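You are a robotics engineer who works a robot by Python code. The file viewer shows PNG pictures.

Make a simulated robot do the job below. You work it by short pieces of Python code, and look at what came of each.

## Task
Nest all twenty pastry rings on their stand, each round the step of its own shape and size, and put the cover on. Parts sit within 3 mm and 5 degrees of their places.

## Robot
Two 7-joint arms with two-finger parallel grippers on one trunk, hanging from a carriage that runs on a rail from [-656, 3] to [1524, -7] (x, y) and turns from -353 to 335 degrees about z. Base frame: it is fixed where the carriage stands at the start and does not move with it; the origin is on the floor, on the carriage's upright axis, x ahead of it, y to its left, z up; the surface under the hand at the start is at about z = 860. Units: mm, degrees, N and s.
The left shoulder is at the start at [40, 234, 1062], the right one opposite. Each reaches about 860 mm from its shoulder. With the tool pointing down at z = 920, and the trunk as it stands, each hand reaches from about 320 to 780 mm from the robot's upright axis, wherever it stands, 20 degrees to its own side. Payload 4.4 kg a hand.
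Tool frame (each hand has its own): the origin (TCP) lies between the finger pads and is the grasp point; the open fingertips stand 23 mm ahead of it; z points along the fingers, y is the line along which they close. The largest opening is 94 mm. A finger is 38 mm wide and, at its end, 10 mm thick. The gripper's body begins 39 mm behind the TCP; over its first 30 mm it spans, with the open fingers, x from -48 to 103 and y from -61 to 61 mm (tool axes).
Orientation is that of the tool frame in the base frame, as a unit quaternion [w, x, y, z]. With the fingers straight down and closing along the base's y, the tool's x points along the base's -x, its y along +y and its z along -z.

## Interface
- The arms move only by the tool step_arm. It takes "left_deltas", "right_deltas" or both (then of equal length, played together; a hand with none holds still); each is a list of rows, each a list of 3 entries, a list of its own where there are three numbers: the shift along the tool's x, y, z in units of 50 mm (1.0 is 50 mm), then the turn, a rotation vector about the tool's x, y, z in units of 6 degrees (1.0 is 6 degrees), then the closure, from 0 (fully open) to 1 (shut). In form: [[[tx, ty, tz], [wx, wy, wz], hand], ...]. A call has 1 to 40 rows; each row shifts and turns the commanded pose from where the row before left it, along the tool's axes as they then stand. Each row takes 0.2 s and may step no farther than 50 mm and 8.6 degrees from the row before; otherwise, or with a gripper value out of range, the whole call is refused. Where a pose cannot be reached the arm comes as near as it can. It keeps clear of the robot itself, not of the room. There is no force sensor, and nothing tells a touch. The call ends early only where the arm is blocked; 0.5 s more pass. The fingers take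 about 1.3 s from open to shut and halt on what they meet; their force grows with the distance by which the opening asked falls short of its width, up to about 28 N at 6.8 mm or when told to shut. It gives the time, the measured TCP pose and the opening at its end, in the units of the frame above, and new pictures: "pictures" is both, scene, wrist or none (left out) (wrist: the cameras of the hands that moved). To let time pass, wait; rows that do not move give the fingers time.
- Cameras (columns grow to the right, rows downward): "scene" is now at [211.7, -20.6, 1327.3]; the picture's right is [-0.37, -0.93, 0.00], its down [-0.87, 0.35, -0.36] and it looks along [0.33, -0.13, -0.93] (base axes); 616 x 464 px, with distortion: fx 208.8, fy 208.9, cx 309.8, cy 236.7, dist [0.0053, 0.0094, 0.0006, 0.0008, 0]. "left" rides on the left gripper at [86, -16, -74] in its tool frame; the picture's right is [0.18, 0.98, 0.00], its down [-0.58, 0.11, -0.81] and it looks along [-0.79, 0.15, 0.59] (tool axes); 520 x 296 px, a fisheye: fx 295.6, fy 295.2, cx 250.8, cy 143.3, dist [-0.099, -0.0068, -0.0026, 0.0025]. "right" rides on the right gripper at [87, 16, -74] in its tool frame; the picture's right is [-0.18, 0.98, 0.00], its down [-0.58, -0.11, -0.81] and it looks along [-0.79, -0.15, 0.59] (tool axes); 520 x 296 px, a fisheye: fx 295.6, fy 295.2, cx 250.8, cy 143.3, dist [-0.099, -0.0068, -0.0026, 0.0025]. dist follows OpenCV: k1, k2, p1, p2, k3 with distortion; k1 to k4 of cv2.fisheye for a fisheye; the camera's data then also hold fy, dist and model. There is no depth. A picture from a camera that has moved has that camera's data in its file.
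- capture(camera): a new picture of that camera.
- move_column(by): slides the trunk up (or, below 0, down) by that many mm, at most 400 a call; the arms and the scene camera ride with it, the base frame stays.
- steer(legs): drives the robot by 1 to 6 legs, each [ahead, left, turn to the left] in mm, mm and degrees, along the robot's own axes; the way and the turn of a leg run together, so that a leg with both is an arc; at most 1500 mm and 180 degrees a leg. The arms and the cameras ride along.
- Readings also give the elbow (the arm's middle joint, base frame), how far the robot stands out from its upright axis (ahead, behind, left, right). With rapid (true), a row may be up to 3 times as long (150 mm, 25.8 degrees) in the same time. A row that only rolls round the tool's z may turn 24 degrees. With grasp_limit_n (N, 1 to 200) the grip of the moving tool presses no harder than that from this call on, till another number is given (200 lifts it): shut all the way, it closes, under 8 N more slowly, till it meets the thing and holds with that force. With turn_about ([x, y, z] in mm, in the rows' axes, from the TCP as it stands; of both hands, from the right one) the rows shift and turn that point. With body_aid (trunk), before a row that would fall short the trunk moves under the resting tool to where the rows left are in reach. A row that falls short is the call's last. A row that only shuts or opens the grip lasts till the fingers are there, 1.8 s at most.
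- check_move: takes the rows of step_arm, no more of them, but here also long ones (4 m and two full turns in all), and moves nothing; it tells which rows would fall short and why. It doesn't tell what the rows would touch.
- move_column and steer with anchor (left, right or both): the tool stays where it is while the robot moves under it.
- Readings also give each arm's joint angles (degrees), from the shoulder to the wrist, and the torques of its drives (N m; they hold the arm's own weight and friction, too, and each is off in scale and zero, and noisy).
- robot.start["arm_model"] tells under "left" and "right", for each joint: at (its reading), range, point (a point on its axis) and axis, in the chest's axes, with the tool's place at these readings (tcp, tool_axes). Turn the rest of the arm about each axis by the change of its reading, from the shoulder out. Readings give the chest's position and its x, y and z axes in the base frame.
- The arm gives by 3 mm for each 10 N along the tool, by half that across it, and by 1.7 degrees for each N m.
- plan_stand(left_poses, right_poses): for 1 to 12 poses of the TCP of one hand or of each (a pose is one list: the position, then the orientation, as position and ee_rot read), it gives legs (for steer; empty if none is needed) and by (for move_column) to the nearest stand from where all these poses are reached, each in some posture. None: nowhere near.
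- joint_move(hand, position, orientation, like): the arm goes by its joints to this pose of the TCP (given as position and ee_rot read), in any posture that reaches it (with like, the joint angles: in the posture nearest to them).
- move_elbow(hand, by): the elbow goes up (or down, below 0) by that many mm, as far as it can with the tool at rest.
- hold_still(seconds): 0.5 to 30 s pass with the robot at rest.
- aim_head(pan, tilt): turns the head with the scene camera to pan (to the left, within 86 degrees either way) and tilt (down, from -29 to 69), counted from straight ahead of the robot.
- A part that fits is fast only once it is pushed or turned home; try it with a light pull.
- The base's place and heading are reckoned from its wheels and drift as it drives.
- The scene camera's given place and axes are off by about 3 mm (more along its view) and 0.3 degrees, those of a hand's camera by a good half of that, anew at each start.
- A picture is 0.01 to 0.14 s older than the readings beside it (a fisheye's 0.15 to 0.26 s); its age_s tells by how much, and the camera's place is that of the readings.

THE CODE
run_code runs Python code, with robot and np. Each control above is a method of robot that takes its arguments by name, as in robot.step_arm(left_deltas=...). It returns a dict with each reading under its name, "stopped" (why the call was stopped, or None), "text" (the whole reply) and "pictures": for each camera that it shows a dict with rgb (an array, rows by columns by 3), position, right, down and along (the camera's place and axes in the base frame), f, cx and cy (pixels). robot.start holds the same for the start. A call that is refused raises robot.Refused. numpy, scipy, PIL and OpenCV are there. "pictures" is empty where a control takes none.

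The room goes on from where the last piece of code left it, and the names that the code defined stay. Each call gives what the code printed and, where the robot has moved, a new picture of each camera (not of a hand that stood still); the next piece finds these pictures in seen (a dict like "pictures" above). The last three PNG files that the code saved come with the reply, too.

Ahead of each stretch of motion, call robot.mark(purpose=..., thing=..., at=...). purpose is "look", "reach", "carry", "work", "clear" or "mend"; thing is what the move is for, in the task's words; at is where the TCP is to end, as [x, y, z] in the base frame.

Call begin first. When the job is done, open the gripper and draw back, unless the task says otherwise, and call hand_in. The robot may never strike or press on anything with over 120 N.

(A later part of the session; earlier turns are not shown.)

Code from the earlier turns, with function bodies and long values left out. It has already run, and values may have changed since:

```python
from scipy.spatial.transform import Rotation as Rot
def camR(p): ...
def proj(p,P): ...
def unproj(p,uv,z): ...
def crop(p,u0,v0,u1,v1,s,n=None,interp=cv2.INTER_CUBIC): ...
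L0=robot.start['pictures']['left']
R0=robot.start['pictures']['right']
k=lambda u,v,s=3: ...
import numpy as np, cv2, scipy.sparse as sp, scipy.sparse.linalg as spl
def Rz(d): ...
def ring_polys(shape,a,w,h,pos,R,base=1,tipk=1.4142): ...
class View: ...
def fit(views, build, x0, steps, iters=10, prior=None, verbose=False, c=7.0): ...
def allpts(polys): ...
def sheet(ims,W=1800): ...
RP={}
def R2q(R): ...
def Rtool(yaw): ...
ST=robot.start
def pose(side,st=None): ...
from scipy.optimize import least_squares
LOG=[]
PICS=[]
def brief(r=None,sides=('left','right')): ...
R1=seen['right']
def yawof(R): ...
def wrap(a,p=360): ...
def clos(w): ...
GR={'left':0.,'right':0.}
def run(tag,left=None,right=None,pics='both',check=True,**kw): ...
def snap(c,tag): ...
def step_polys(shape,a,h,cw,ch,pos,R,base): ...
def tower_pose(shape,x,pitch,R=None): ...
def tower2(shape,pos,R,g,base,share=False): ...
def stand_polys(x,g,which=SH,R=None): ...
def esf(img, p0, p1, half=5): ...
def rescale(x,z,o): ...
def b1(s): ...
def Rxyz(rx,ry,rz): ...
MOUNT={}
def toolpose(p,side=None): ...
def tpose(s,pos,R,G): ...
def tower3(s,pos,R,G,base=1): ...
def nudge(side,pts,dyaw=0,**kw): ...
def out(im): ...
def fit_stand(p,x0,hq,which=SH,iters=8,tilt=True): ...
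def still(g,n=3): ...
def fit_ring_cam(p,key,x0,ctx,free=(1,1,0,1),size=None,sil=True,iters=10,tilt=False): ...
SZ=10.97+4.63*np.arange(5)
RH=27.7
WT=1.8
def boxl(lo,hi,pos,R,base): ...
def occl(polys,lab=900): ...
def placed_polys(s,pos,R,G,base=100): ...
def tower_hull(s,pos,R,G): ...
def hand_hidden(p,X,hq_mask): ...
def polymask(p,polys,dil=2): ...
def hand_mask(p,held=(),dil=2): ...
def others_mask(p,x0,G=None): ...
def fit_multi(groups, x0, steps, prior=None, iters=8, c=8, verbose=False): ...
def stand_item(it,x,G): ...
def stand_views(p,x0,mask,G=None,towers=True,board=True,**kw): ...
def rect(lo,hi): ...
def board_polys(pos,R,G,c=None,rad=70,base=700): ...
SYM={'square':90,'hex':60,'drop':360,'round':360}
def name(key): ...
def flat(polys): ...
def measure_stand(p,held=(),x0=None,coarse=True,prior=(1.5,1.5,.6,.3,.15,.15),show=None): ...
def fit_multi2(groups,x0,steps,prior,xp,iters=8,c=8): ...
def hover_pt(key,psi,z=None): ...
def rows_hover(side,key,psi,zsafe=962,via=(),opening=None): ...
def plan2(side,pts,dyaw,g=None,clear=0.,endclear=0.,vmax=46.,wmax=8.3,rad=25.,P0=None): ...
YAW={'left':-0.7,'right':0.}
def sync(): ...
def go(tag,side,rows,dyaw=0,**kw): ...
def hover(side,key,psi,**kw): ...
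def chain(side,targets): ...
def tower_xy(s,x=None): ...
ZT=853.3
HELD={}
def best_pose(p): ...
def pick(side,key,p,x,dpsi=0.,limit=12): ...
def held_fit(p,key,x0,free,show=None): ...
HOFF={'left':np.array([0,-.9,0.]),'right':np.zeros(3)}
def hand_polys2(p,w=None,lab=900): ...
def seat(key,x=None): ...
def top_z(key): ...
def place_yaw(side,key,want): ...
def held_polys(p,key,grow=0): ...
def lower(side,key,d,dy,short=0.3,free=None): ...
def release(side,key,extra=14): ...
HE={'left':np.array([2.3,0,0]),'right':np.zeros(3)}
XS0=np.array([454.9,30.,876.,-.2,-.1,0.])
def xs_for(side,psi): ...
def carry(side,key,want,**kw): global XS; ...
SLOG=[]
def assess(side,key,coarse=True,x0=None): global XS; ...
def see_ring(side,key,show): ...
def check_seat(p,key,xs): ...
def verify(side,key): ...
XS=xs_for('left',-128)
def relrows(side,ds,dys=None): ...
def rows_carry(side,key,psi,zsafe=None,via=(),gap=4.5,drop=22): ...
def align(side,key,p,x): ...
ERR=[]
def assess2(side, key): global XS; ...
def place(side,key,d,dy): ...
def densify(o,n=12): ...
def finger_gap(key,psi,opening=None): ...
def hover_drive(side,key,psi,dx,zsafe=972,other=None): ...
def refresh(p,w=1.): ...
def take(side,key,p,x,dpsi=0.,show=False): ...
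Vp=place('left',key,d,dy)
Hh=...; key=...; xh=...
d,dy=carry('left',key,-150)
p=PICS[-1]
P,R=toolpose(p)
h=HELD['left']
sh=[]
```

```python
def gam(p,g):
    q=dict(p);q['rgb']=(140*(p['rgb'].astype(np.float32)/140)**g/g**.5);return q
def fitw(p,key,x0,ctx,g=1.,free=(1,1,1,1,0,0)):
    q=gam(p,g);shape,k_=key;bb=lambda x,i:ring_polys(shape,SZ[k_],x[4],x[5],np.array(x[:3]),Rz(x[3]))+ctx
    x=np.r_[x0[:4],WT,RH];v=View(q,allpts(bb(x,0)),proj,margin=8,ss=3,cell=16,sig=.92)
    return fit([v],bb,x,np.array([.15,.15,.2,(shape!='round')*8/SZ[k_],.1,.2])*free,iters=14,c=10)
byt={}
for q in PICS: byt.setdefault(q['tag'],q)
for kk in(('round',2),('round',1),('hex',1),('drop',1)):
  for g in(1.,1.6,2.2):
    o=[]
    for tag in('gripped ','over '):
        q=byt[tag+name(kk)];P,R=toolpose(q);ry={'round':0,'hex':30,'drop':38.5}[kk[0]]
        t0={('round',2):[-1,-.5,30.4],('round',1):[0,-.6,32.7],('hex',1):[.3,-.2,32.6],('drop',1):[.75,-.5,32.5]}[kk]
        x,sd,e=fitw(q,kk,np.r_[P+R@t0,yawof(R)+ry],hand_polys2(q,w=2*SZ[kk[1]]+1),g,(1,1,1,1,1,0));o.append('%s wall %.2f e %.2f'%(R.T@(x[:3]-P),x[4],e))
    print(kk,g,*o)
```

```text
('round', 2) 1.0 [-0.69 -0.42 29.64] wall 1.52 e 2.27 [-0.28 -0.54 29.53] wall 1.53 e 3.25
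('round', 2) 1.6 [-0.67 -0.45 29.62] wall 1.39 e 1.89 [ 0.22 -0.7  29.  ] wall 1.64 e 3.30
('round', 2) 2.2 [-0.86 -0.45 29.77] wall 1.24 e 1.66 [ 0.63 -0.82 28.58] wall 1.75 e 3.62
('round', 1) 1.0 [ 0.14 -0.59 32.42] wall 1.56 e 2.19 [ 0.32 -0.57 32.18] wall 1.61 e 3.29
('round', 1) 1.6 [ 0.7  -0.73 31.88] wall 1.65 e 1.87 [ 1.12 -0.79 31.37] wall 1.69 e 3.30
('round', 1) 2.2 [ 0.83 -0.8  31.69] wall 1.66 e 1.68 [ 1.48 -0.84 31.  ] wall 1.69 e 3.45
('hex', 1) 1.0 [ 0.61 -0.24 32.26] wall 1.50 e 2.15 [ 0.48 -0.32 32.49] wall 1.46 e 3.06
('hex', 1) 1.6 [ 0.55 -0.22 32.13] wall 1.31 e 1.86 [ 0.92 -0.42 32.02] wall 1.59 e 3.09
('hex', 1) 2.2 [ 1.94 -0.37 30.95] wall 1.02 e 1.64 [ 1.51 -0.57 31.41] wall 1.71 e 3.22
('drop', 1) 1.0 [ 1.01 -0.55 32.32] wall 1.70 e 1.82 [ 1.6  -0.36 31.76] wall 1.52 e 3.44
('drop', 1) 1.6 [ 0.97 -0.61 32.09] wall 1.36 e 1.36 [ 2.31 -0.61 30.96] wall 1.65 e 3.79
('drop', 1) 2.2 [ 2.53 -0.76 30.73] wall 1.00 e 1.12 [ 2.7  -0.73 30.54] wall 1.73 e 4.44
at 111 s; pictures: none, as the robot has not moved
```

```python
WT=1.53
HELD['left']['t']=np.array([-.75,-.5,29.95])
p=PICS[-1];P,R=toolpose(p);d=seat(key,XS)[0]-P-R@HELD['left']['t'];print(d)
Vp=place('left',key,d,0)
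```

```text
[ -0.26   1.77 -46.35]
 asked [ -0.26   1.77 -47.05] moved [ -1.6   1.  -45.7] torque change [-0.6  -1.42 -0.82  0.42  0.03 -0.12  0.18]
 stand [451.51  27.52 876.3   -0.39   0.26  -0.24] sd [0.02 0.03 0.03 0.02] e 2.67 coarse [451.42  27.72 876.42  -0.35]
 seat check: off [-0.51 -0.28  0.  ] yaw 0.00 e 2.73 | free [-0.1  -0.14  0.47] tilt [-0.06 -0.51] e 2.69 | seat in tool [ 0.29 -0.46 29.47] held [-0.75 -0.5  29.95]
 landing error [0.92 0.48 0.48]
at 113 s; pictures: scene, left, p046.png
```

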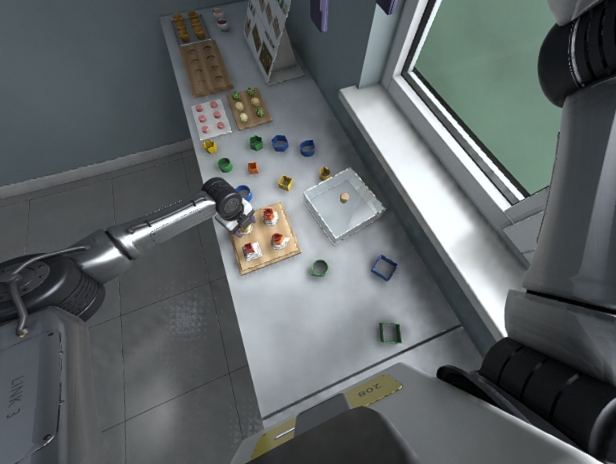

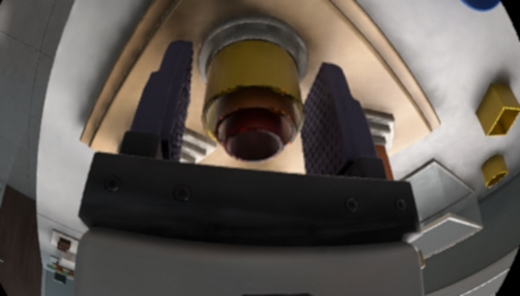

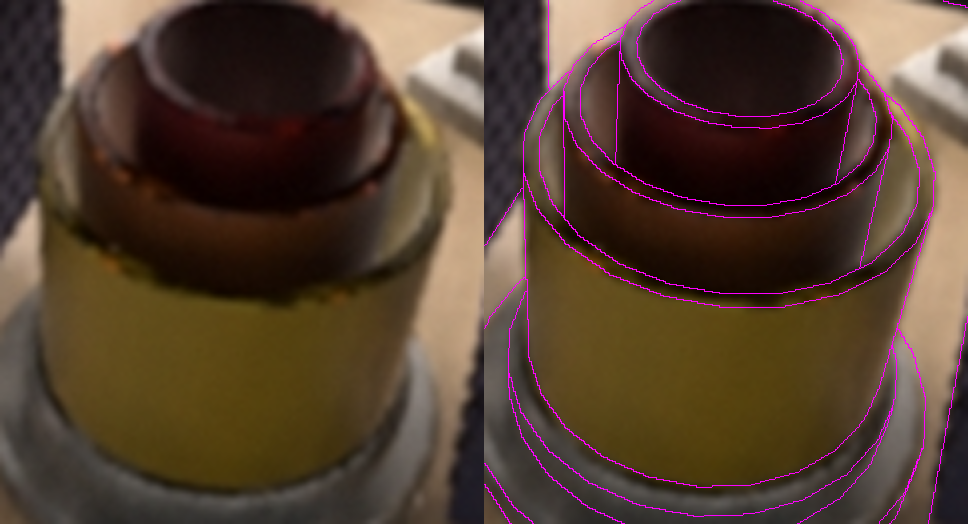

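```python
Rn=snap('right','parked')
Rs=[];ts=[]
for p in(dict(R0,st=robot.start),dict(R1,st=LOG[0][1]),Rn):
    P,R=pose('right',p['st']);Rs.append(R.T@camR(p).T);ts.append(R.T@(p['position']-P))
MOUNT['right']=(np.mean(ts,0),Rot.from_matrix(Rs).mean().as_matrix());print(np.array(ts))
im=crop(Rn,0,0,520,296,3);m=cv2.resize(hand_mask(Rn,dil=0).astype(np.uint8),None,fx=3,fy=3,interpolation=cv2.INTER_NEAREST);im[cv2.morphologyEx(m,cv2.MORPH_GRADIENT,np.ones((2,2),np.uint8))>0]=(255,0,255);out(im)
key=('drop',2);print(RP[key],finger_gap(key,21))
def rows_park(side,T,psi=None,zsafe=975,g=None):
    P=pose(side)[0];return plan2(side,[[P[0],P[1],zsafe+10],T],0 if psi is None else psi-YAW[side],g,clear=max(0,zsafe-P[2])*.85,rad=30)
lrows=rows_park('left',[520,240,1010],-100)
rrows=plan2('right',[hover_pt(key,21)+[0,0,70],hover_pt(key,21)],21-YAW['right'],clos(66),rad=50)+still(clos(66))
n=len(rrows);print(len(lrows),n,robot.check_move(left_deltas=lrows+still(lrows[-1][2],n-len(lrows)),right_deltas=rrows)['text'])
```

```text
[[ 86.7  16.5 -75.1]
 [ 85.3  15.8 -75.1]
 [ 84.4  17.5 -75.5]]
[ 603.79 -261.85  857.    -16.02] [(23.4, 'cover'), (72.2, ('square', 2))]
10 16 every row is in reach
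at 113 s; pictures: scene, p047.png
```

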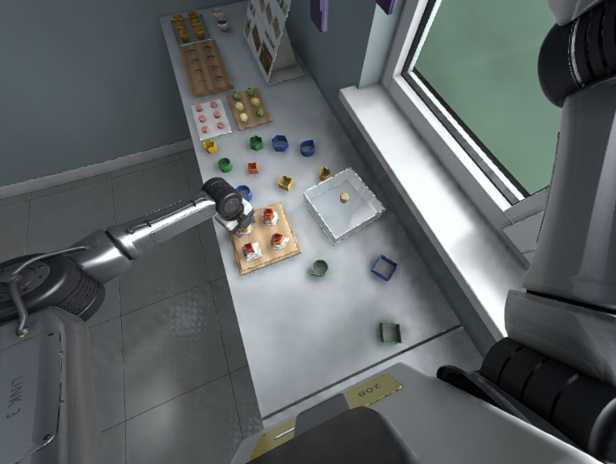

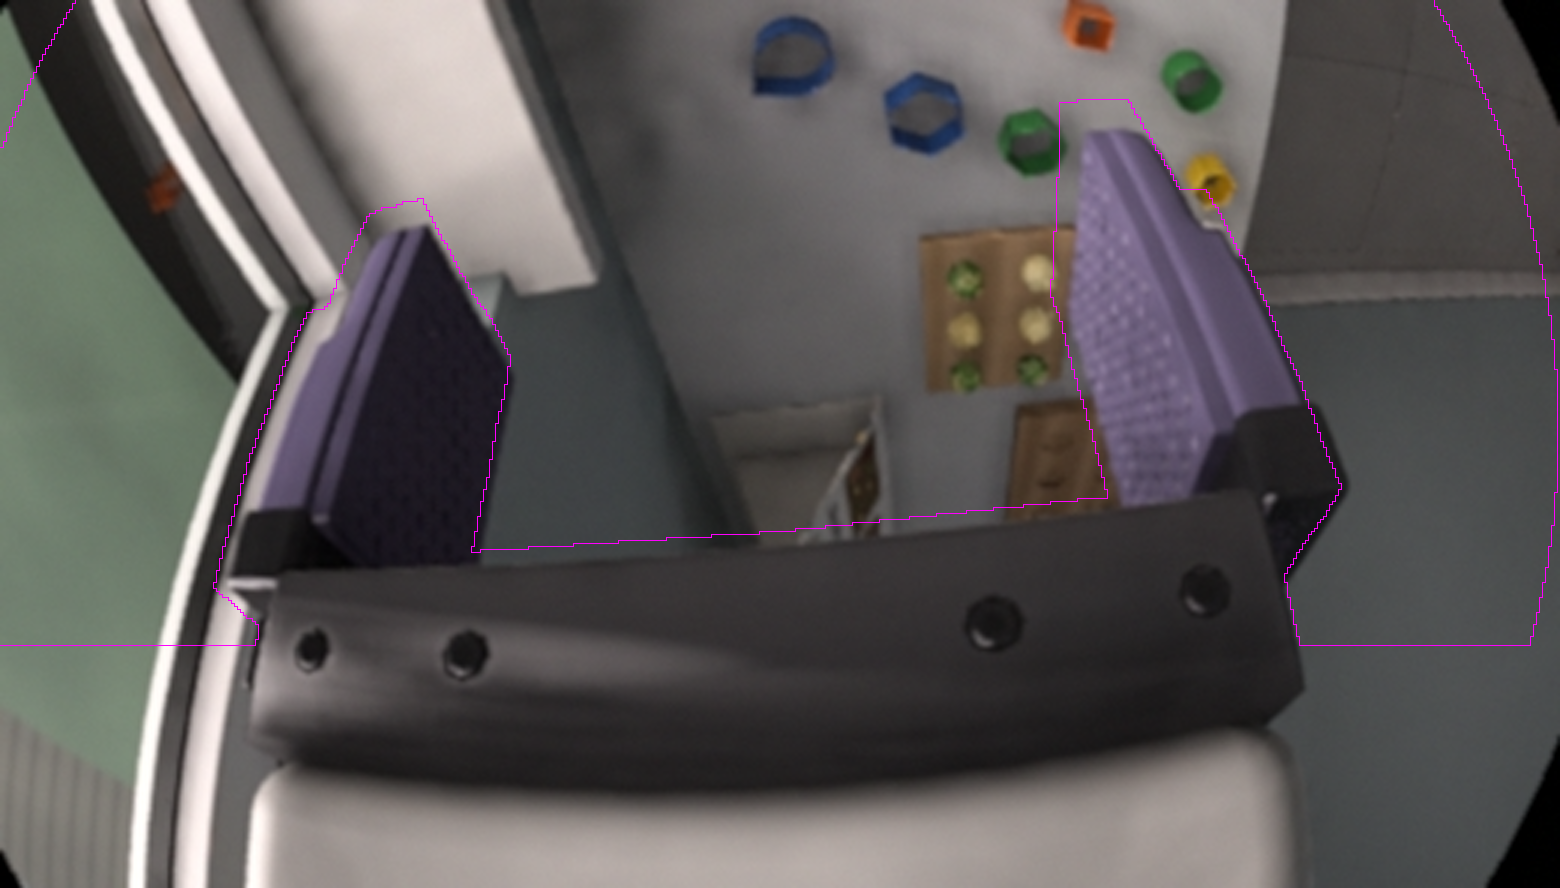

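```python
obs={'left':(L0,[((19,-47,23),k(443,118)),((19,47,23),k(1083,213)),((-19,-47,23),k(454,290)),((-19,47,23),k(997,365))]),
     'right':(Rn,[((19,47,23),k(1088,133)),((19,-47,23),k(424,226)),((-19,47,23),k(1071,318)),((-19,-47,23),k(514,380))])}
TRUE={}
for side,(p,o) in obs.items():
    t0,Rm=MOUNT[side];X=np.array([a for a,b_ in o],float);U=np.array([b_ for a,b_ in o])
    def f(t): return (proj(dict(p,position=t,right=Rm[:,0],down=Rm[:,1],along=Rm[:,2]),X)-U).ravel()
    s=least_squares(f,t0);print(side,'given',t0,'by fingers',s.x,'res',s.fun);TRUE[side]=s.x
```

```text
left given [ 86.49 -17.43 -73.68] by fingers [ 87.04 -16.44 -76.45] res [ 0.55 -1.82 -0.12 -1.37  0.33  3.22 -0.87  0.33]
right given [ 85.47  16.6  -75.23] by fingers [ 86.46  14.52 -71.07] res [-0.42 -1.2   0.09 -0.37 -0.12  0.35  0.68  1.53]
at 113 s; pictures: none, as the robot has not moved
```

```python
GIVEN_R=MOUNT['right'][0].copy();VIRT=np.array([85.9,14.5,-68.3]);MOUNT['right']=(VIRT,MOUNT['right'][1]);HOFF['right']=np.array([-.55,0,1.5]);HE['right']=np.array([1.,0,0])
def snap(c,tag):
    p=dict(robot.capture(camera=c)['pictures'][c]);p['tag']=tag;p['cam']=c;p['st']=LOG[-1][1]
    if c=='right':
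        R=Rot.from_matrix(camR(p).T@MOUNT[c][1].T).as_matrix();p['position']=p['position']+R@(VIRT-GIVEN_R)
    PICS.append(p);return p
robot.mark(purpose='reach',thing=name(key),at=[604,-262,886])
run('switch hands',left=lrows,right=rrows);YAW['left']=-100;YAW['right']=21;sync();brief()
sh=[];Hh,xh=see_ring('right',key,sh)
im=crop(Hh,0,0,520,200,3);m=cv2.resize(hand_mask(Hh,dil=0)[:200].astype(np.uint8),None,fx=3,fy=3,interpolation=cv2.INTER_NEAREST);im[cv2.morphologyEx(m,cv2.MORPH_GRADIENT,np.ones((2,2),np.uint8))>0]=(255,0,255);out(sheet([im]+sh,1900))
```

```text
t 116.7 base [-56.0, -0.8, 0.1] chest [-54.8, -0.1, 1261.3] out [707.0, 94.0, 535.0, 471.0]
left [519.8, 239.7, 1010.2] yaw -100.0 tilt [-0.01 -0.16] w 54.9 elbow [289.4, 459.5, 1250.3] q [88.7, 41.1, -102.5, 89.4, 89.3, -76.6, -51.4]
right [598.2, -263.1, 931.1] yaw 21.0 tilt [-0.23 -0.04] w 66.0 elbow [320.1, -395.4, 1199.7] q [81.1, 29.9, -103.8, 60.4, 92.3, -70.6, 10.1]
 ring [ 607.84 -261.08  853.3   -17.03] was [ 603.79 -261.85  857.    -16.02] e 4.84 | z free [ 608.86 -260.82  851.72  -16.74]
at 117 s; pictures: scene, right, left, p048.png
```

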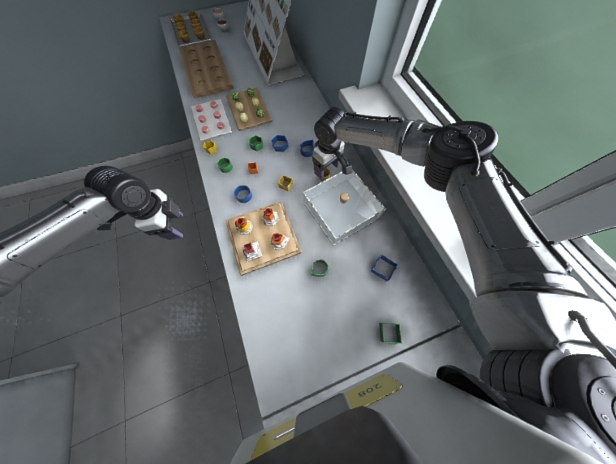

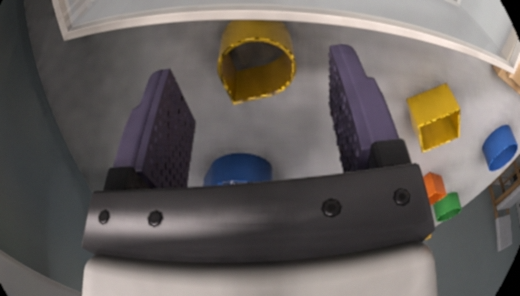

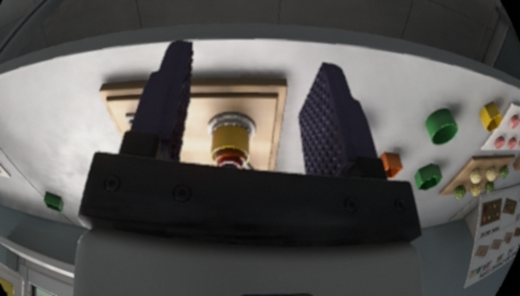

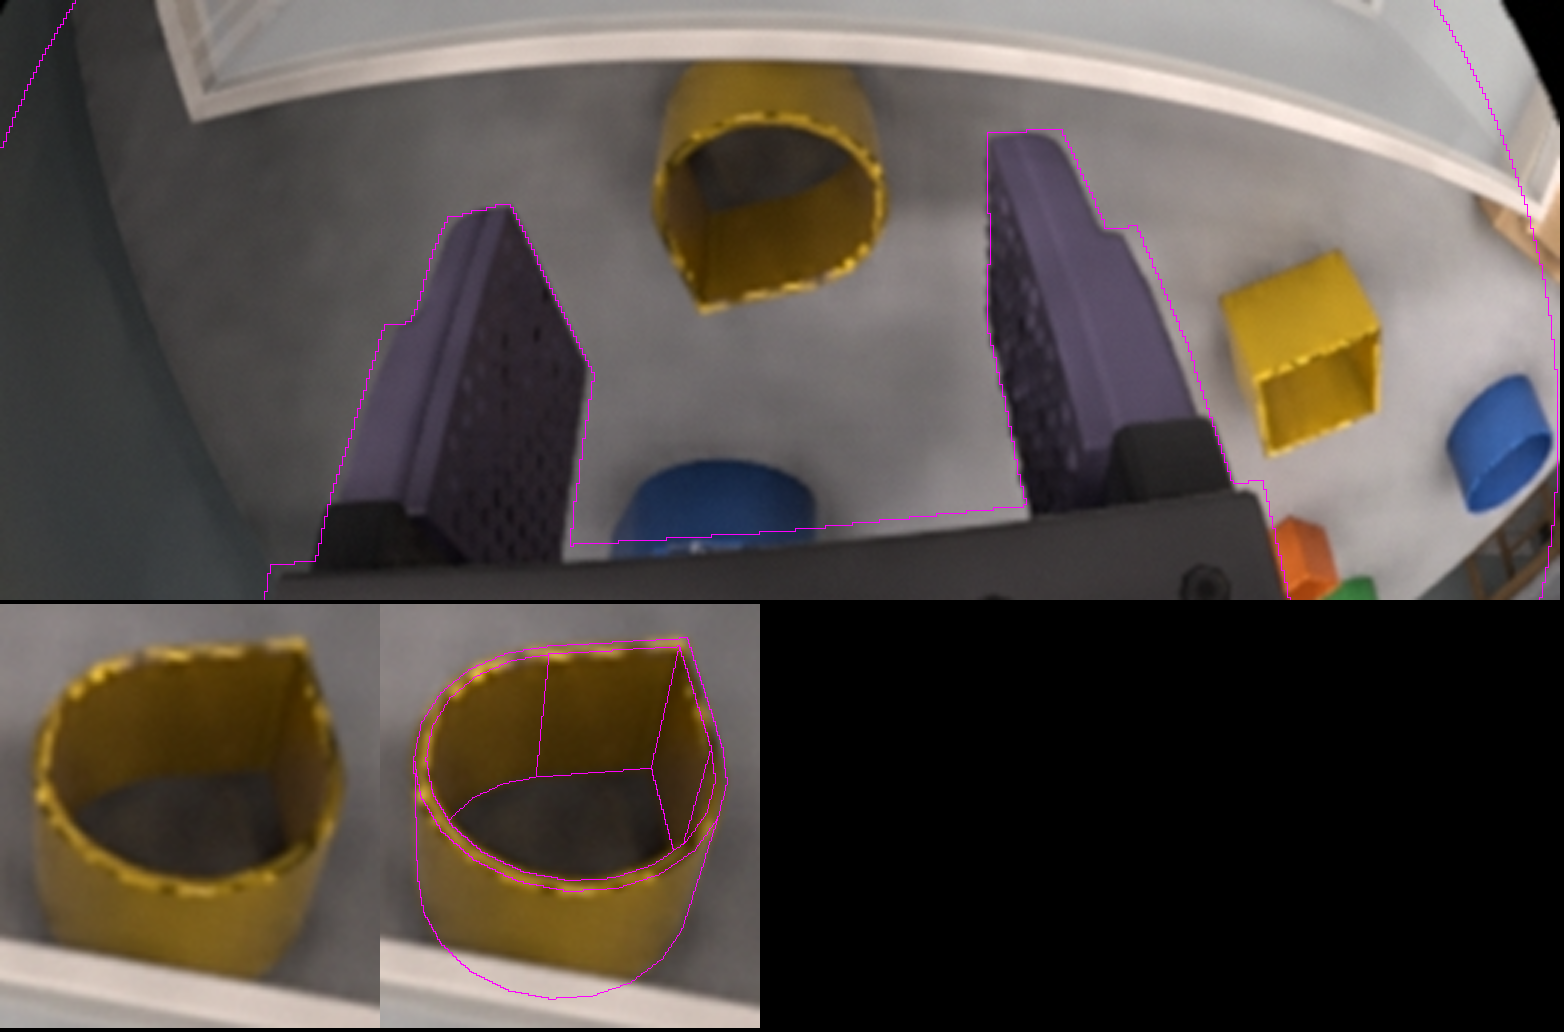

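```python
for z in(915,920,925,930):
    A=unproj(Hh,[k(193,122),k(1548,224),k(770,58)],z);print(z,A.round(1).tolist(),'side %.1f'%np.linalg.norm(A[0]-A[1]))
print(toolpose(Hh)[0],Hh['position'])
out(crop(seen['scene'],280,90,420,260,8))
```

```text
915 [[571.4, -344.5, 915.0], [534.3, -126.8, 915.0], [558.9, -271.0, 915.0]] side 220.8
920 [[568.0, -340.7, 920.0], [533.1, -136.0, 920.0], [556.2, -271.6, 920.0]] side 207.6
925 [[564.5, -336.9, 925.0], [531.9, -145.3, 925.0], [553.5, -272.2, 925.0]] side 194.3
930 [[561.1, -333.1, 930.0], [530.6, -154.5, 930.0], [550.8, -272.8, 930.0]] side 181.1
[ 598.94 -263.87  929.7 ] [ 513.82 -281.01  998.36]
at 117 s; pictures: p049.png
```

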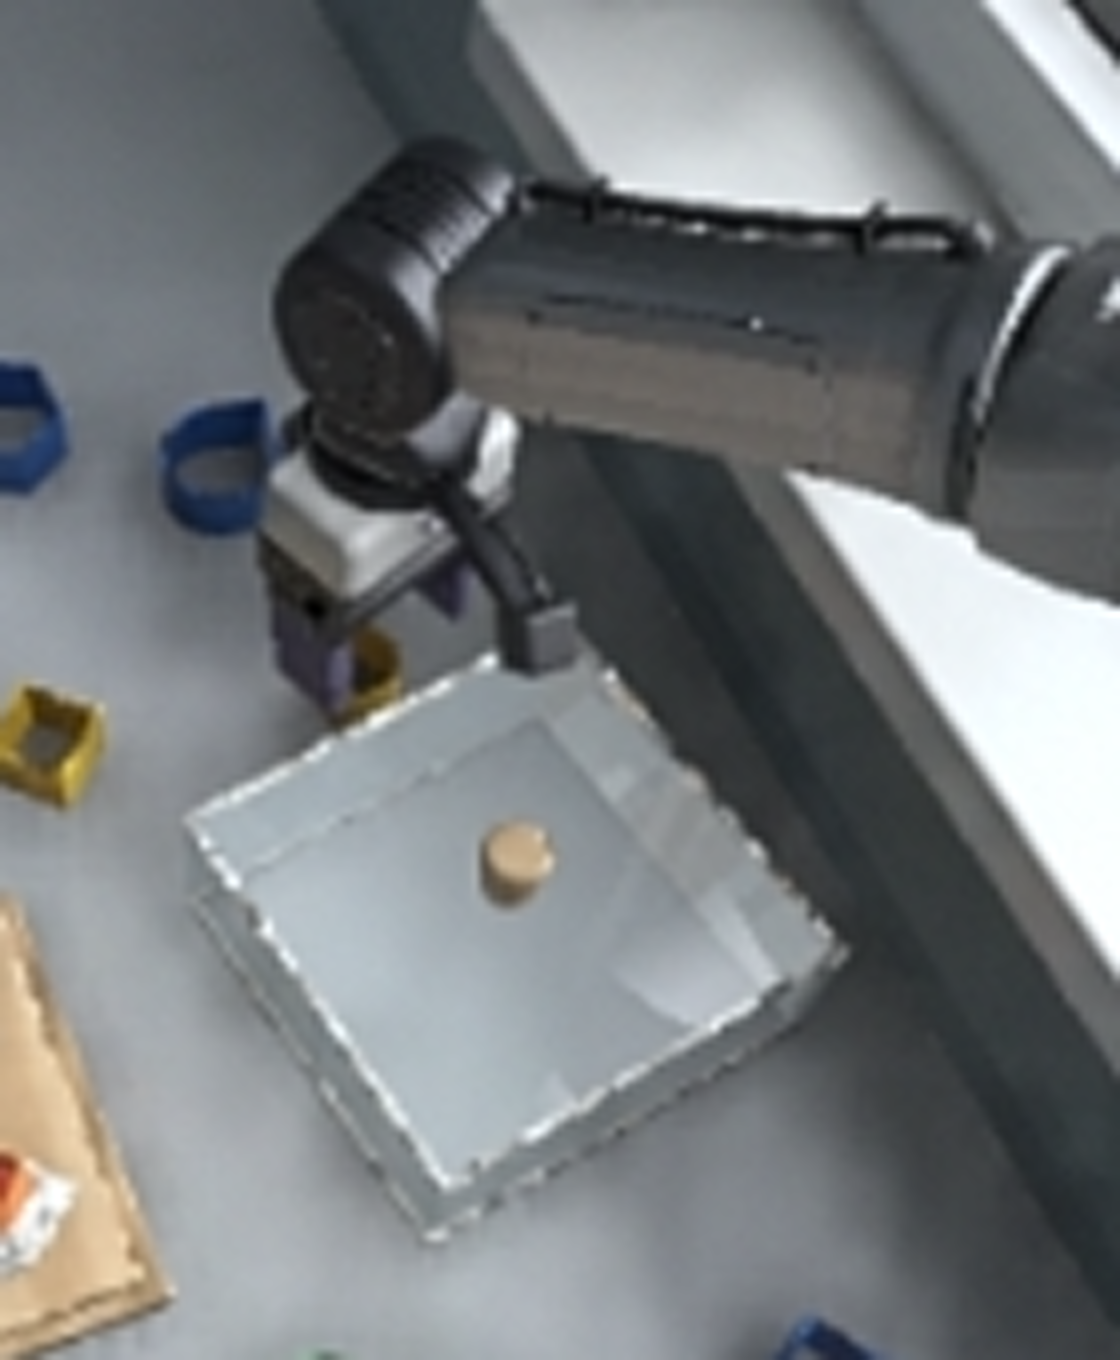

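```python
def rows_carry(side,key,psi,zsafe=None,via=(),gap=4.5,drop=22,lift=60,clear=30):
    P,R=pose(side);t=HELD[side]['t'];S,_=seat(key);T=np.r_[S[:2]-(Rtool(psi)@t)[:2],top_z(key)+gap+t[2]]
    zs=zsafe or max(T[2]+drop+6,972);pts=([[P[0],P[1],min(zs,P[2]+lift)]] if P[2]<zs-40 else [])+list(via)+[[T[0],T[1],zs],[T[0],T[1],T[2]+drop-8],T]
    return plan2(side,pts,psi-YAW[side],clear=min(clear,max(0,zs-P[2]-40)),endclear=drop-4,rad=38)+still(GR[side])
def assess(side,key,coarse=True,x0=None):
    global XS
    p=snap(side,'over '+name(key));P,R=toolpose(p);h=HELD[side];sh=[]
    x,t,ry=held_fit(p,key,np.r_[P+R@h['t'],yawof(R)+h['ry']],(1,1,0,1),sh);x3,t3,ry3=held_fit(p,key,x,(1,1,1,1))
    xs=measure_stand(p,held_polys(p,key,.5),x0=x0,coarse=coarse,show=sh);XS=xs.copy();SLOG.append((side,YAW[side],xs,P))
    x_=xs.copy();x_[:3]-=Rz(YAW[side])@HE[side];XS0[:3]+=.4*(x_[:3]-XS0[:3])
    rnd=key[0]=='round';h['t']=.4*h['t']+.3*t+.3*t3
    if not rnd:h['ry']+=.4*wrap((ry+ry3)/2-h['ry'],SYM[key[0]]/2)
    S,ya=seat(key,xs);d=S-P-R@h['t'];dy=0 if rnd else wrap(ya-yawof(R)-h['ry'],SYM[key[0]])
    print(' to seat',d,'dyaw %.2f'%dy,'held',h)
    out(sheet([cv2.resize(i,None,fx=.6,fy=.6,interpolation=cv2.INTER_AREA) for i in sh[:5]],1900)[:1900]);return d,dy
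Gp=pick('right',key,Hh,xh);P,R=toolpose(Gp)
HELD['right']=dict(t=np.array([0,0,best_pose(Gp)[2]-ZT]),ry=xh[3]-yawof(R));print(HELD['right'])
sh=[];held_fit(Gp,key,np.r_[P+R@HELD['right']['t'],xh[3]],(1,1,0,1),sh);out(sh[0])
```

```text
t 119.9 base [-55.9, -0.8, 0.1] chest [-54.9, -0.1, 1261.3] out [714.0, 94.0, 535.0, 444.0]
right [606.6, -260.8, 886.1] yaw 20.9 tilt [-0.23 -0.04] w 40.7 elbow [322.9, -370.3, 1168.6] q [76.2, 25.7, -102.7, 51.4, 91.8, -67.9, 5.8]
{'t': array([ 0.  ,  0.  , 31.79]), 'ry': np.float64(-37.98172980337549)}
 held [ 608.58 -262.72  852.3   -20.36    0.      0.  ] tool [-2.31 -0.97 31.78] rel yaw -41.30 e 3.12
at 120 s; pictures: scene, right, p050.png
```

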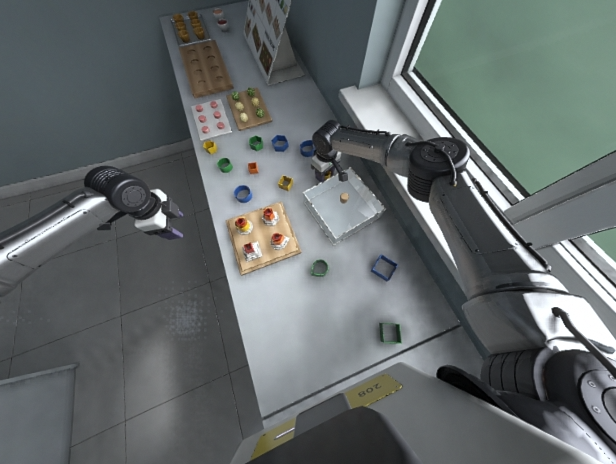

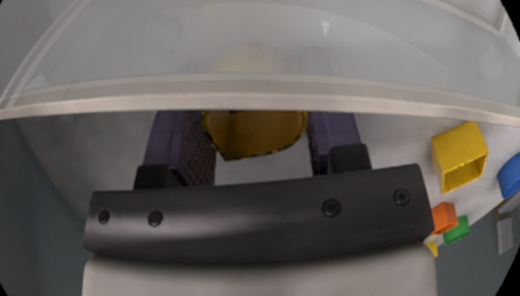

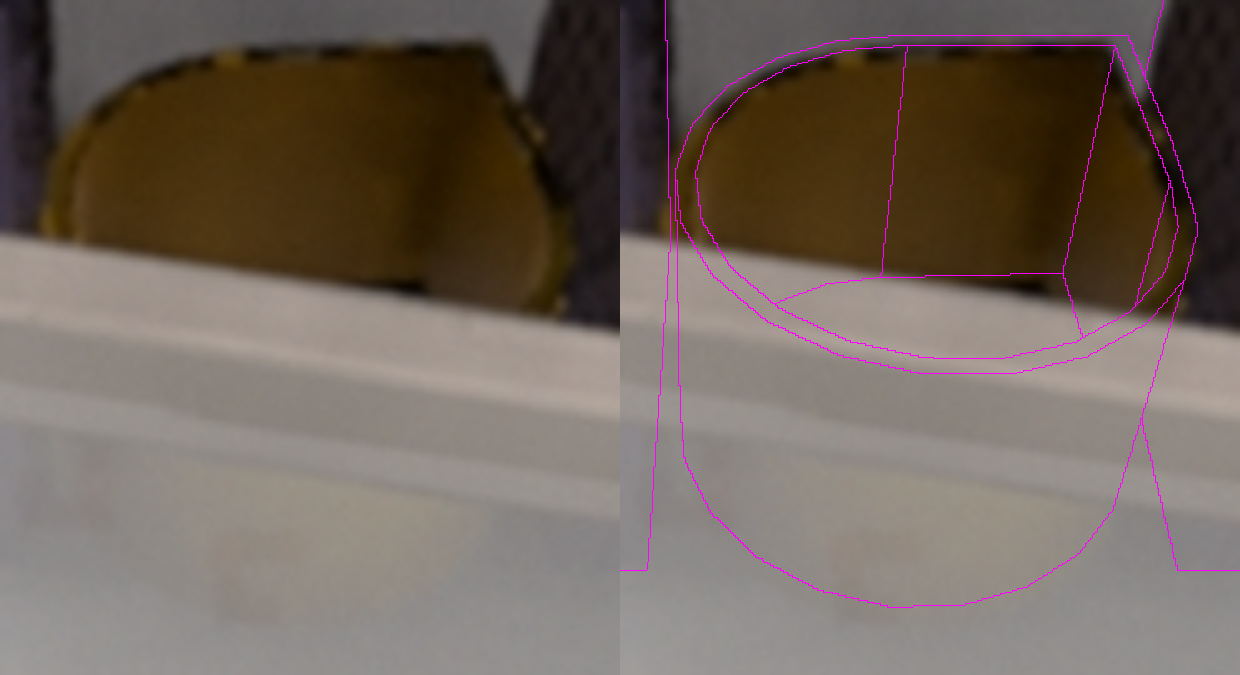

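```python
HELD['right']['t']=np.array([-.5,0,32.3])
d,dy=carry('right',key,-52,lift=110,clear=70,zsafe=996)
```

```text
17 rows, psi -52.2
t 123.4 base [-55.9, -0.8, 0.1] chest [-54.9, 0.2, 1245.4] out [630.0, 94.0, 536.0, 391.0]
right [403.4, -16.8, 965.3] yaw -51.8 tilt [-0.26 -0.  ] w 40.7 elbow [350.3, -325.4, 1216.5] q [86.4, 18.7, -105.0, 102.6, 83.3, -75.1, 137.0]
 held [403.94 -16.45 931.99 -89.19   0.     0.  ] tool [-1.15 -0.54 32.3 ] rel yaw -37.30 e 2.95
 held [403.85 -16.22 932.23 -89.31   0.     0.  ] tool [-0.91 -0.46 32.06] rel yaw -37.42 e 2.95
 stand [456.31  30.56 874.65  -0.67   0.07   0.03] sd [0.04 0.03 0.04 0.03] e 3.41 coarse [456.39  30.54 874.99  -0.93]
 to seat [  5.45   2.75 -45.39] dyaw -1.04 held {'t': array([-0.82, -0.3 , 32.23]), 'ry': np.float64(-37.73315003700081)}
at 123 s; pictures: scene, right, p051.png
```

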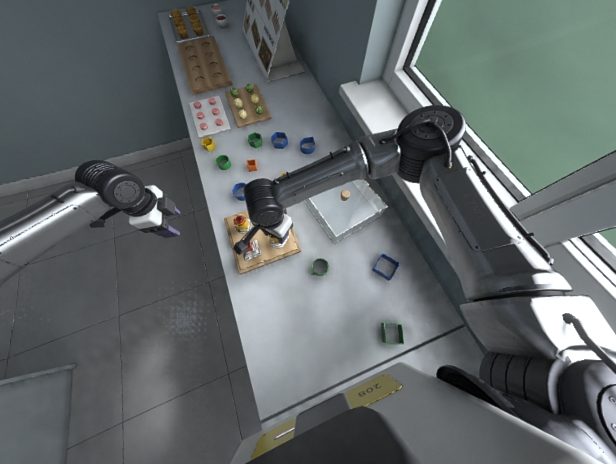

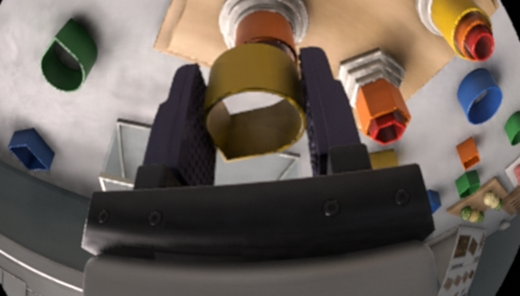

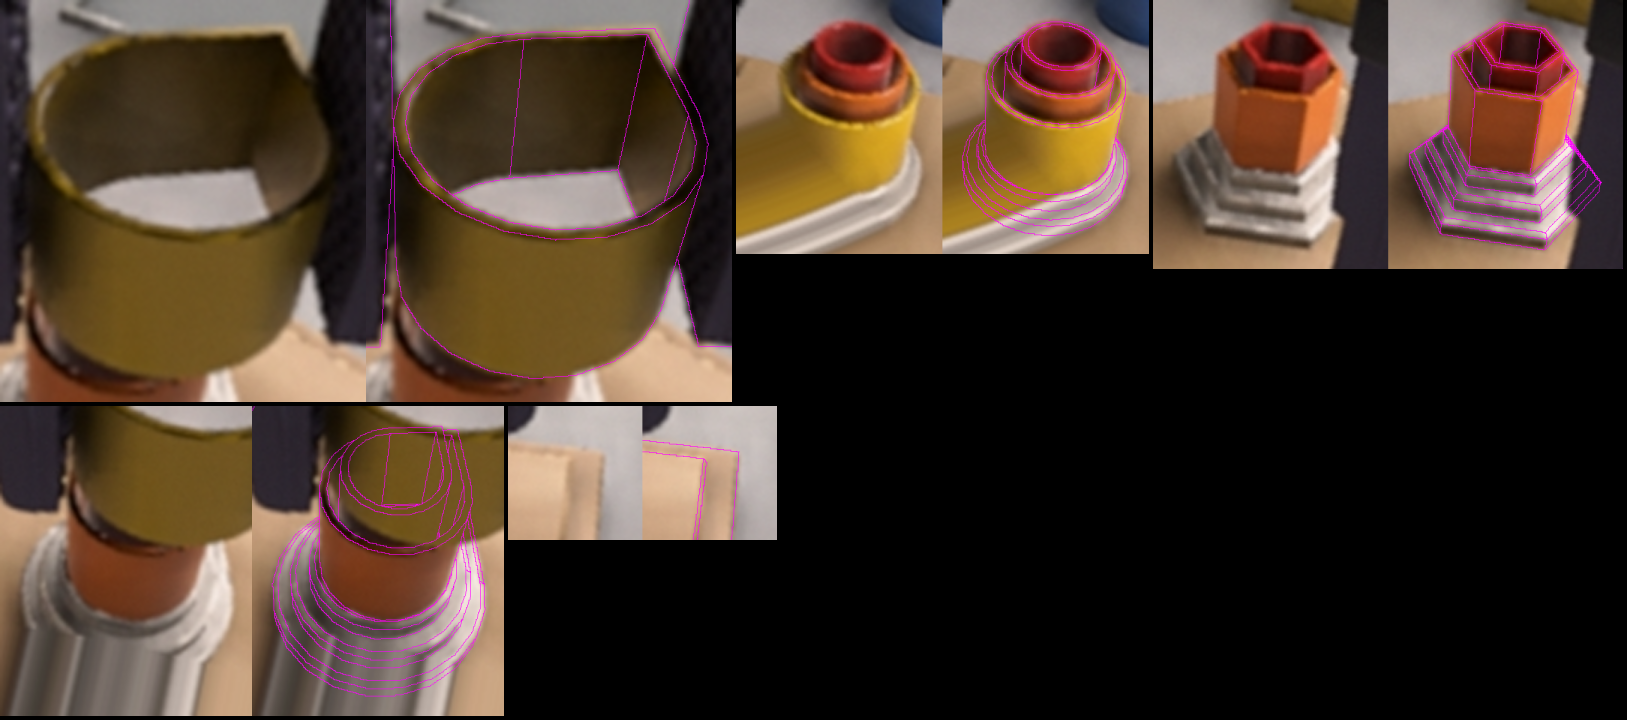

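```python
XSS={'left':np.array([452.4,29.5,876.3,-.3,0,0]),'right':np.array([455.7,31.3,874.7,-.6,0,0])}
def use(side):
    global XS0
    XS0=XSS[side]
use('right')
Vp=place('right',key,d,-1.2)
```

```text
asked [  5.45   2.75 -46.09] moved [  5.    3.  -45.2] torque change [-2.08 -1.3  -0.16 -0.36 -0.09  0.1   0.1 ]
 stand [456.43  30.93 876.    -0.62   0.04  -0.06] sd [0.05 0.02 0.03 0.03] e 3.08 coarse [456.85  31.05 876.    -0.94]
 seat check: off [ 0.58 -0.49  0.  ] yaw -1.97 e 2.74 | free [ 0.43 -0.47 -0.11] tilt [0.1  0.44] e 2.71 | seat in tool [ 0.68  0.53 30.33] held [-0.82 -0.3  32.23]
 landing error [-0.23  1.7   1.89]
at 126 s; pictures: scene, right, p052.png
```

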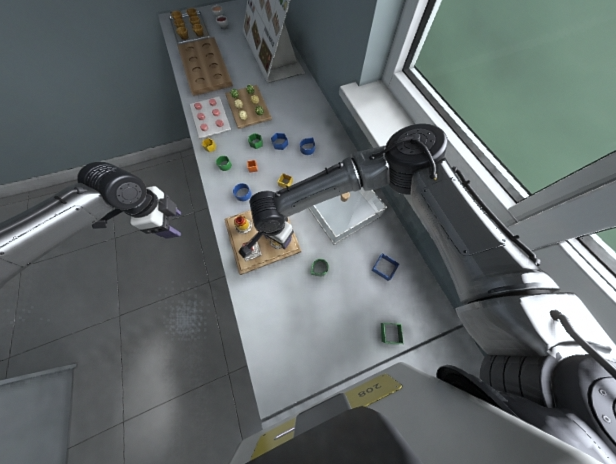

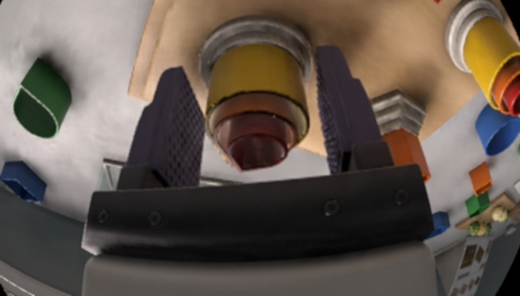

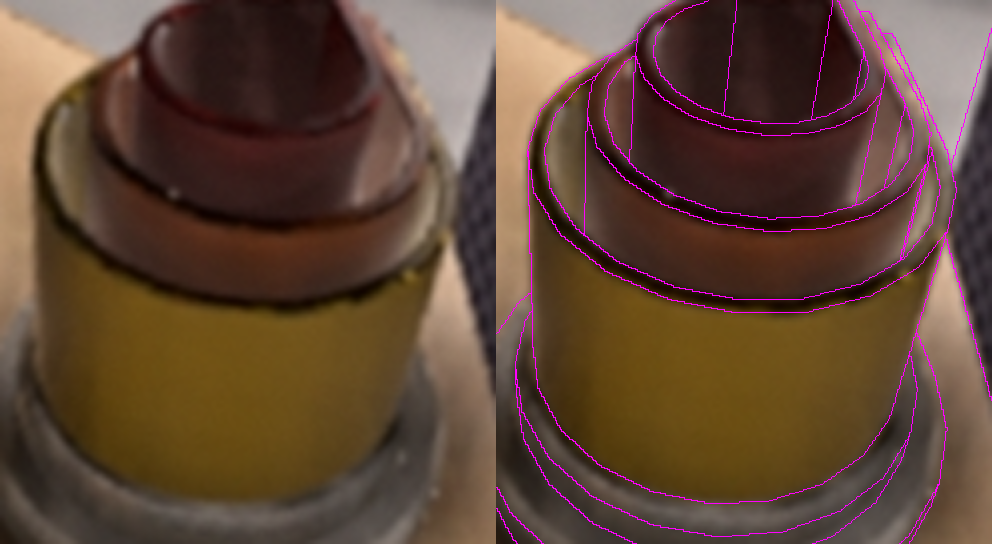

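```python
XSS['right'][2]=875.5
def place(side,key,d,dy,bias=.7):
    d=np.array(d,float)+bias*Rtool(YAW[side])[:,0]
    lag=lower(side,key,d,dy,short=-.4)-.4
    if lag<3.3:
        p=release(side,key);P,R=toolpose(p);S,_=seat(key,p['xs']);e=S-(P+R@HELD[side]['t']);print(' landing error',e,'tool',R.T@e);ERR.append((side,key,d,e));return p
    print('NOT DOWN',lag);assess2(side,key)
key=('drop',3);print(RP[key],finger_gap(key,-45),finger_gap(key,-55))
print(chain('right',[([408,-14,975],-52),([280,-108,975],-45),([280,-108,886],-45),([280,-108,975],-45),([408,-14,990],125),([408,-14,912],125)]))
Hh,xh=hover('right',key,-45,zsafe=975)
```

```text
[ 280.37 -108.81  857.    100.89] [(24.8, 'stand'), (77.0, 'cover')] [(27.3, 'stand'), (77.6, 'cover')]
every row is in reach
11 rows
t 128.2 base [-55.9, -0.8, 0.1] chest [-55.1, -0.5, 1257.8] out [630.0, 94.0, 535.0, 481.0]
right [275.3, -97.1, 929.2] yaw -45.0 tilt [ 0.11 -0.04] w 75.8 elbow [313.4, -408.3, 1195.4] q [81.3, 31.6, -113.3, 128.9, 65.7, -73.8, 147.4]
 ring [ 280.21 -106.82  853.3   103.44] was [ 280.37 -108.81  857.    100.89] e 2.44 | z free [ 280.61 -107.34  852.34  103.61]
at 128 s; pictures: scene, right, p053.png
```

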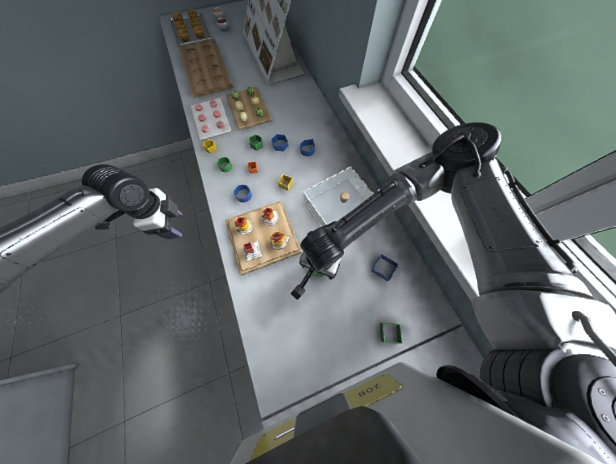

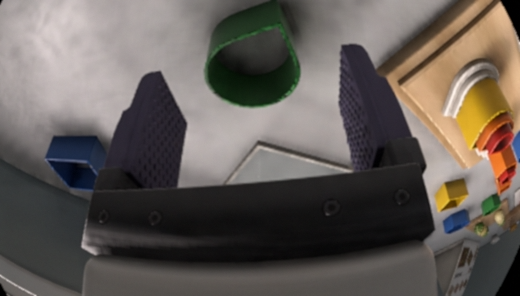

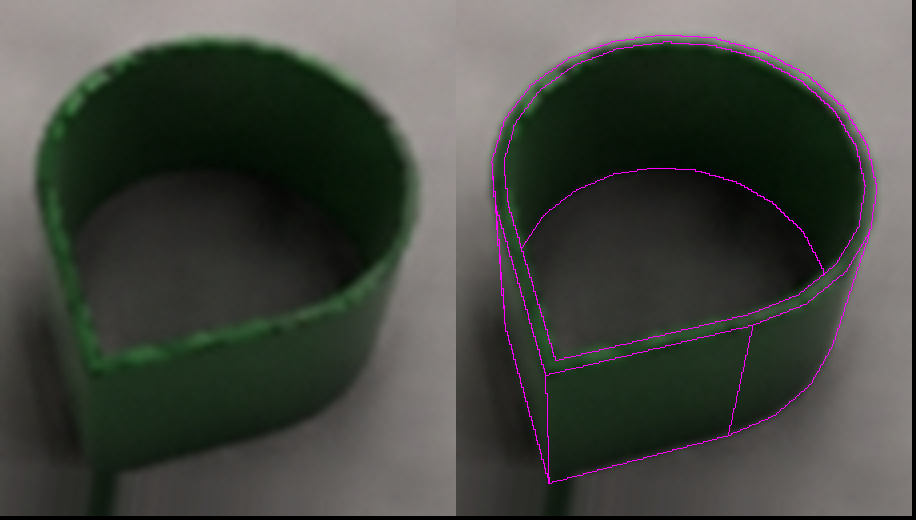

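```python
Gp=take('right',key,Hh,xh)
d,dy=carry('right',key,122)
```

```text
t 131.4 base [-55.9, -0.8, 0.1] chest [-53.7, -0.1, 1259.3] out [630.0, 94.0, 535.0, 487.0]
right [278.9, -108.7, 885.1] yaw -45.0 tilt [ 0.11 -0.04] w 50.0 elbow [307.5, -411.5, 1171.0] q [77.3, 32.2, -116.5, 124.6, 60.6, -70.2, 145.3]
 held [ 278.15 -109.26  852.93  102.94    0.      0.  ] tool [-0.57 -0.74 31.43] rel yaw 147.91 e 1.63
 held [ 278.31 -109.32  852.72  103.12    0.      0.  ] tool [-0.73 -0.67 31.64] rel yaw 148.09 e 1.64
26 rows, psi 121.4
t 136.7 base [-55.9, -0.8, 0.1] chest [-54.8, -0.7, 1261.7] out [630.0, 94.0, 535.0, 373.0]
right [409.2, -13.5, 966.5] yaw 121.4 tilt [ 0.2  -0.11] w 50.2 elbow [356.2, -303.1, 1265.6] q [92.4, 15.0, -115.2, 100.7, 87.4, -65.5, -35.7]
 held [409.86 -11.18 934.18 269.4    0.     0.  ] tool [-0.53 -0.54 31.53] rel yaw 148.04 e 3.35
 held [409.72 -10.94 933.86 269.46   0.     0.  ] tool [-0.8  -0.54 31.85] rel yaw 148.10 e 3.31
 stand [454.93  35.95 874.34  -0.55   0.15   0.22] sd [0.03 0.05 0.05 0.02] e 4.11 coarse [455.    35.71 875.    -0.75]
 to seat [ -1.78   3.03 -53.65] dyaw 0.06 held {'t': array([-0.66, -0.6 , 31.63]), 'ry': np.float64(148.02816944648941)}
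at 137 s; pictures: scene, right, p054.png
```

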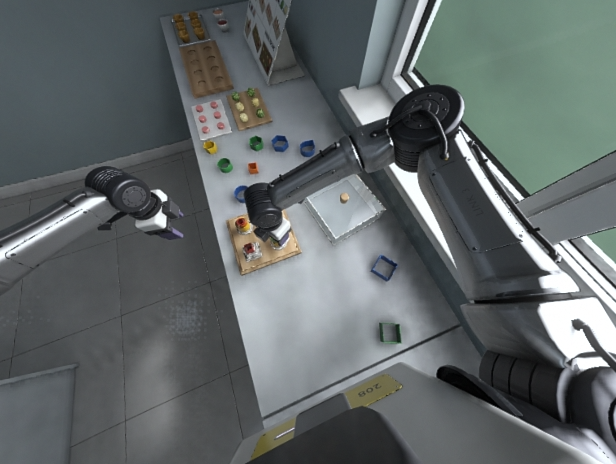

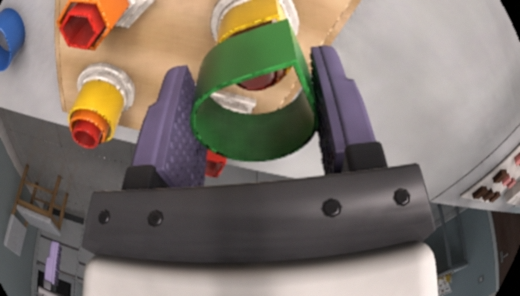

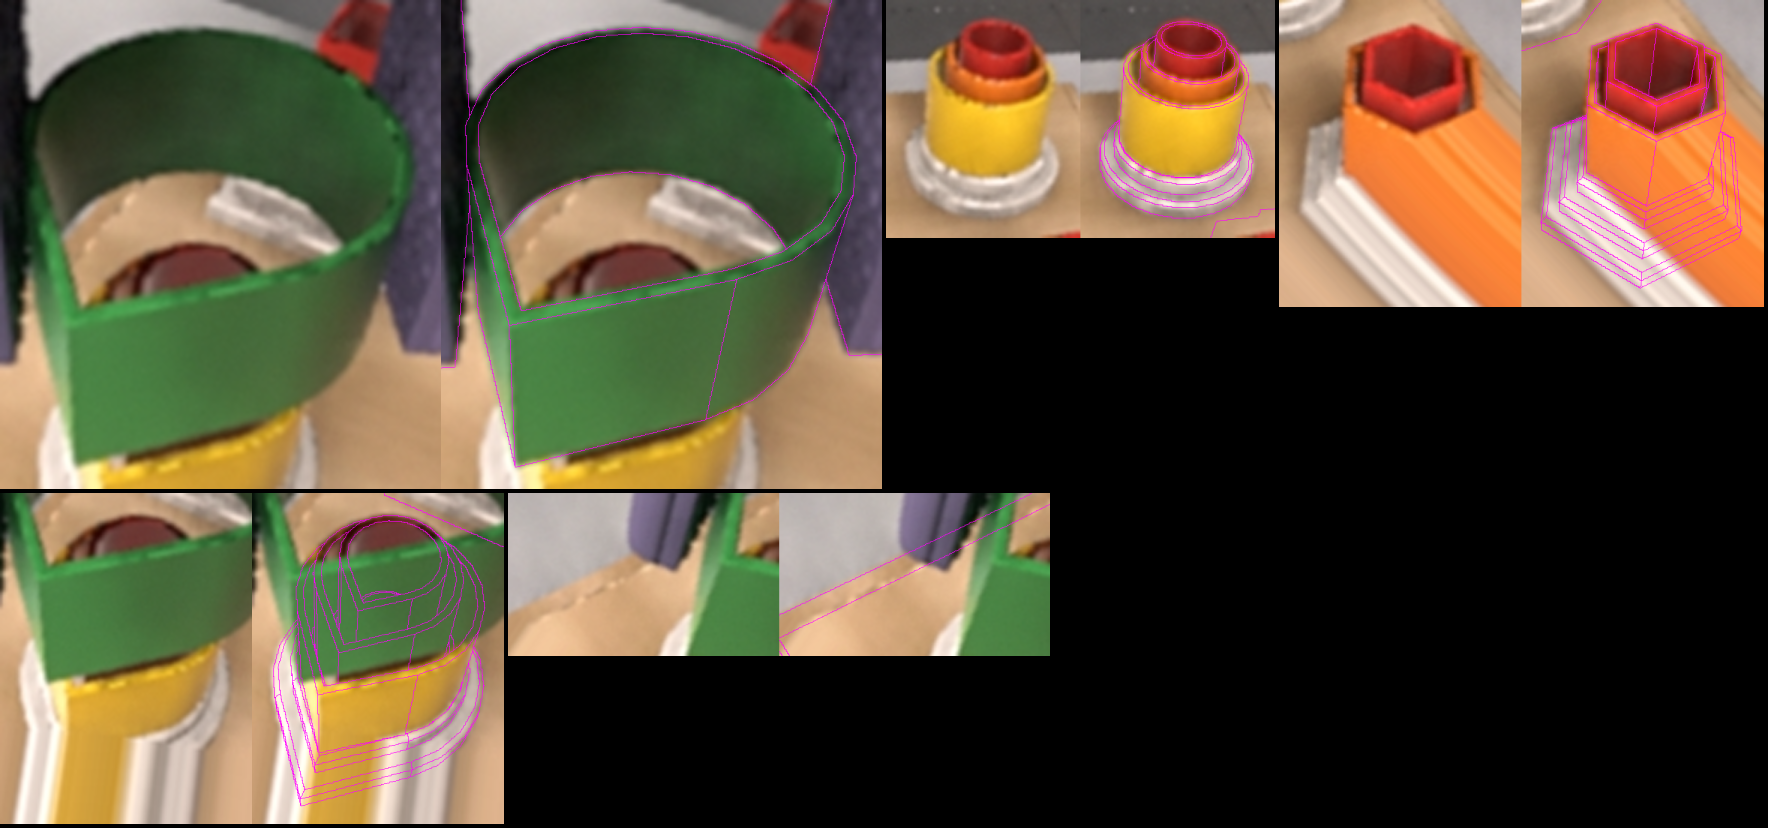

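```python
HE['right']=np.array([2.5,-.8,0]);XSS['right'][:3]=[455.5,33.4,875.2]
Vp=place('right',key,d,dy)
```

```text
asked [ -1.41   2.43 -54.05] moved [ -3.5   3.5 -52.6] torque change [-2.77 -0.7  -2.64 -0.51 -0.1   0.01 -0.05]
 stand [454.62  36.08 874.87  -0.61   0.04   0.09] sd [0.02 0.03 0.03 0.02] e 3.56 coarse [454.7   36.25 875.06  -0.6 ]
 seat check: off [-0.35 -1.    0.  ] yaw 0.23 e 3.32 | free [-0.28 -1.21  0.1 ] tilt [-0.42 -0.21] e 3.41 | seat in tool [-1.71 -2.34 29.3 ] held [-0.66 -0.6  31.63]
 landing error [0.93 1.81 2.32] tool [-1.05 -1.73 -2.33]
at 139 s; pictures: scene, right, p055.png
```

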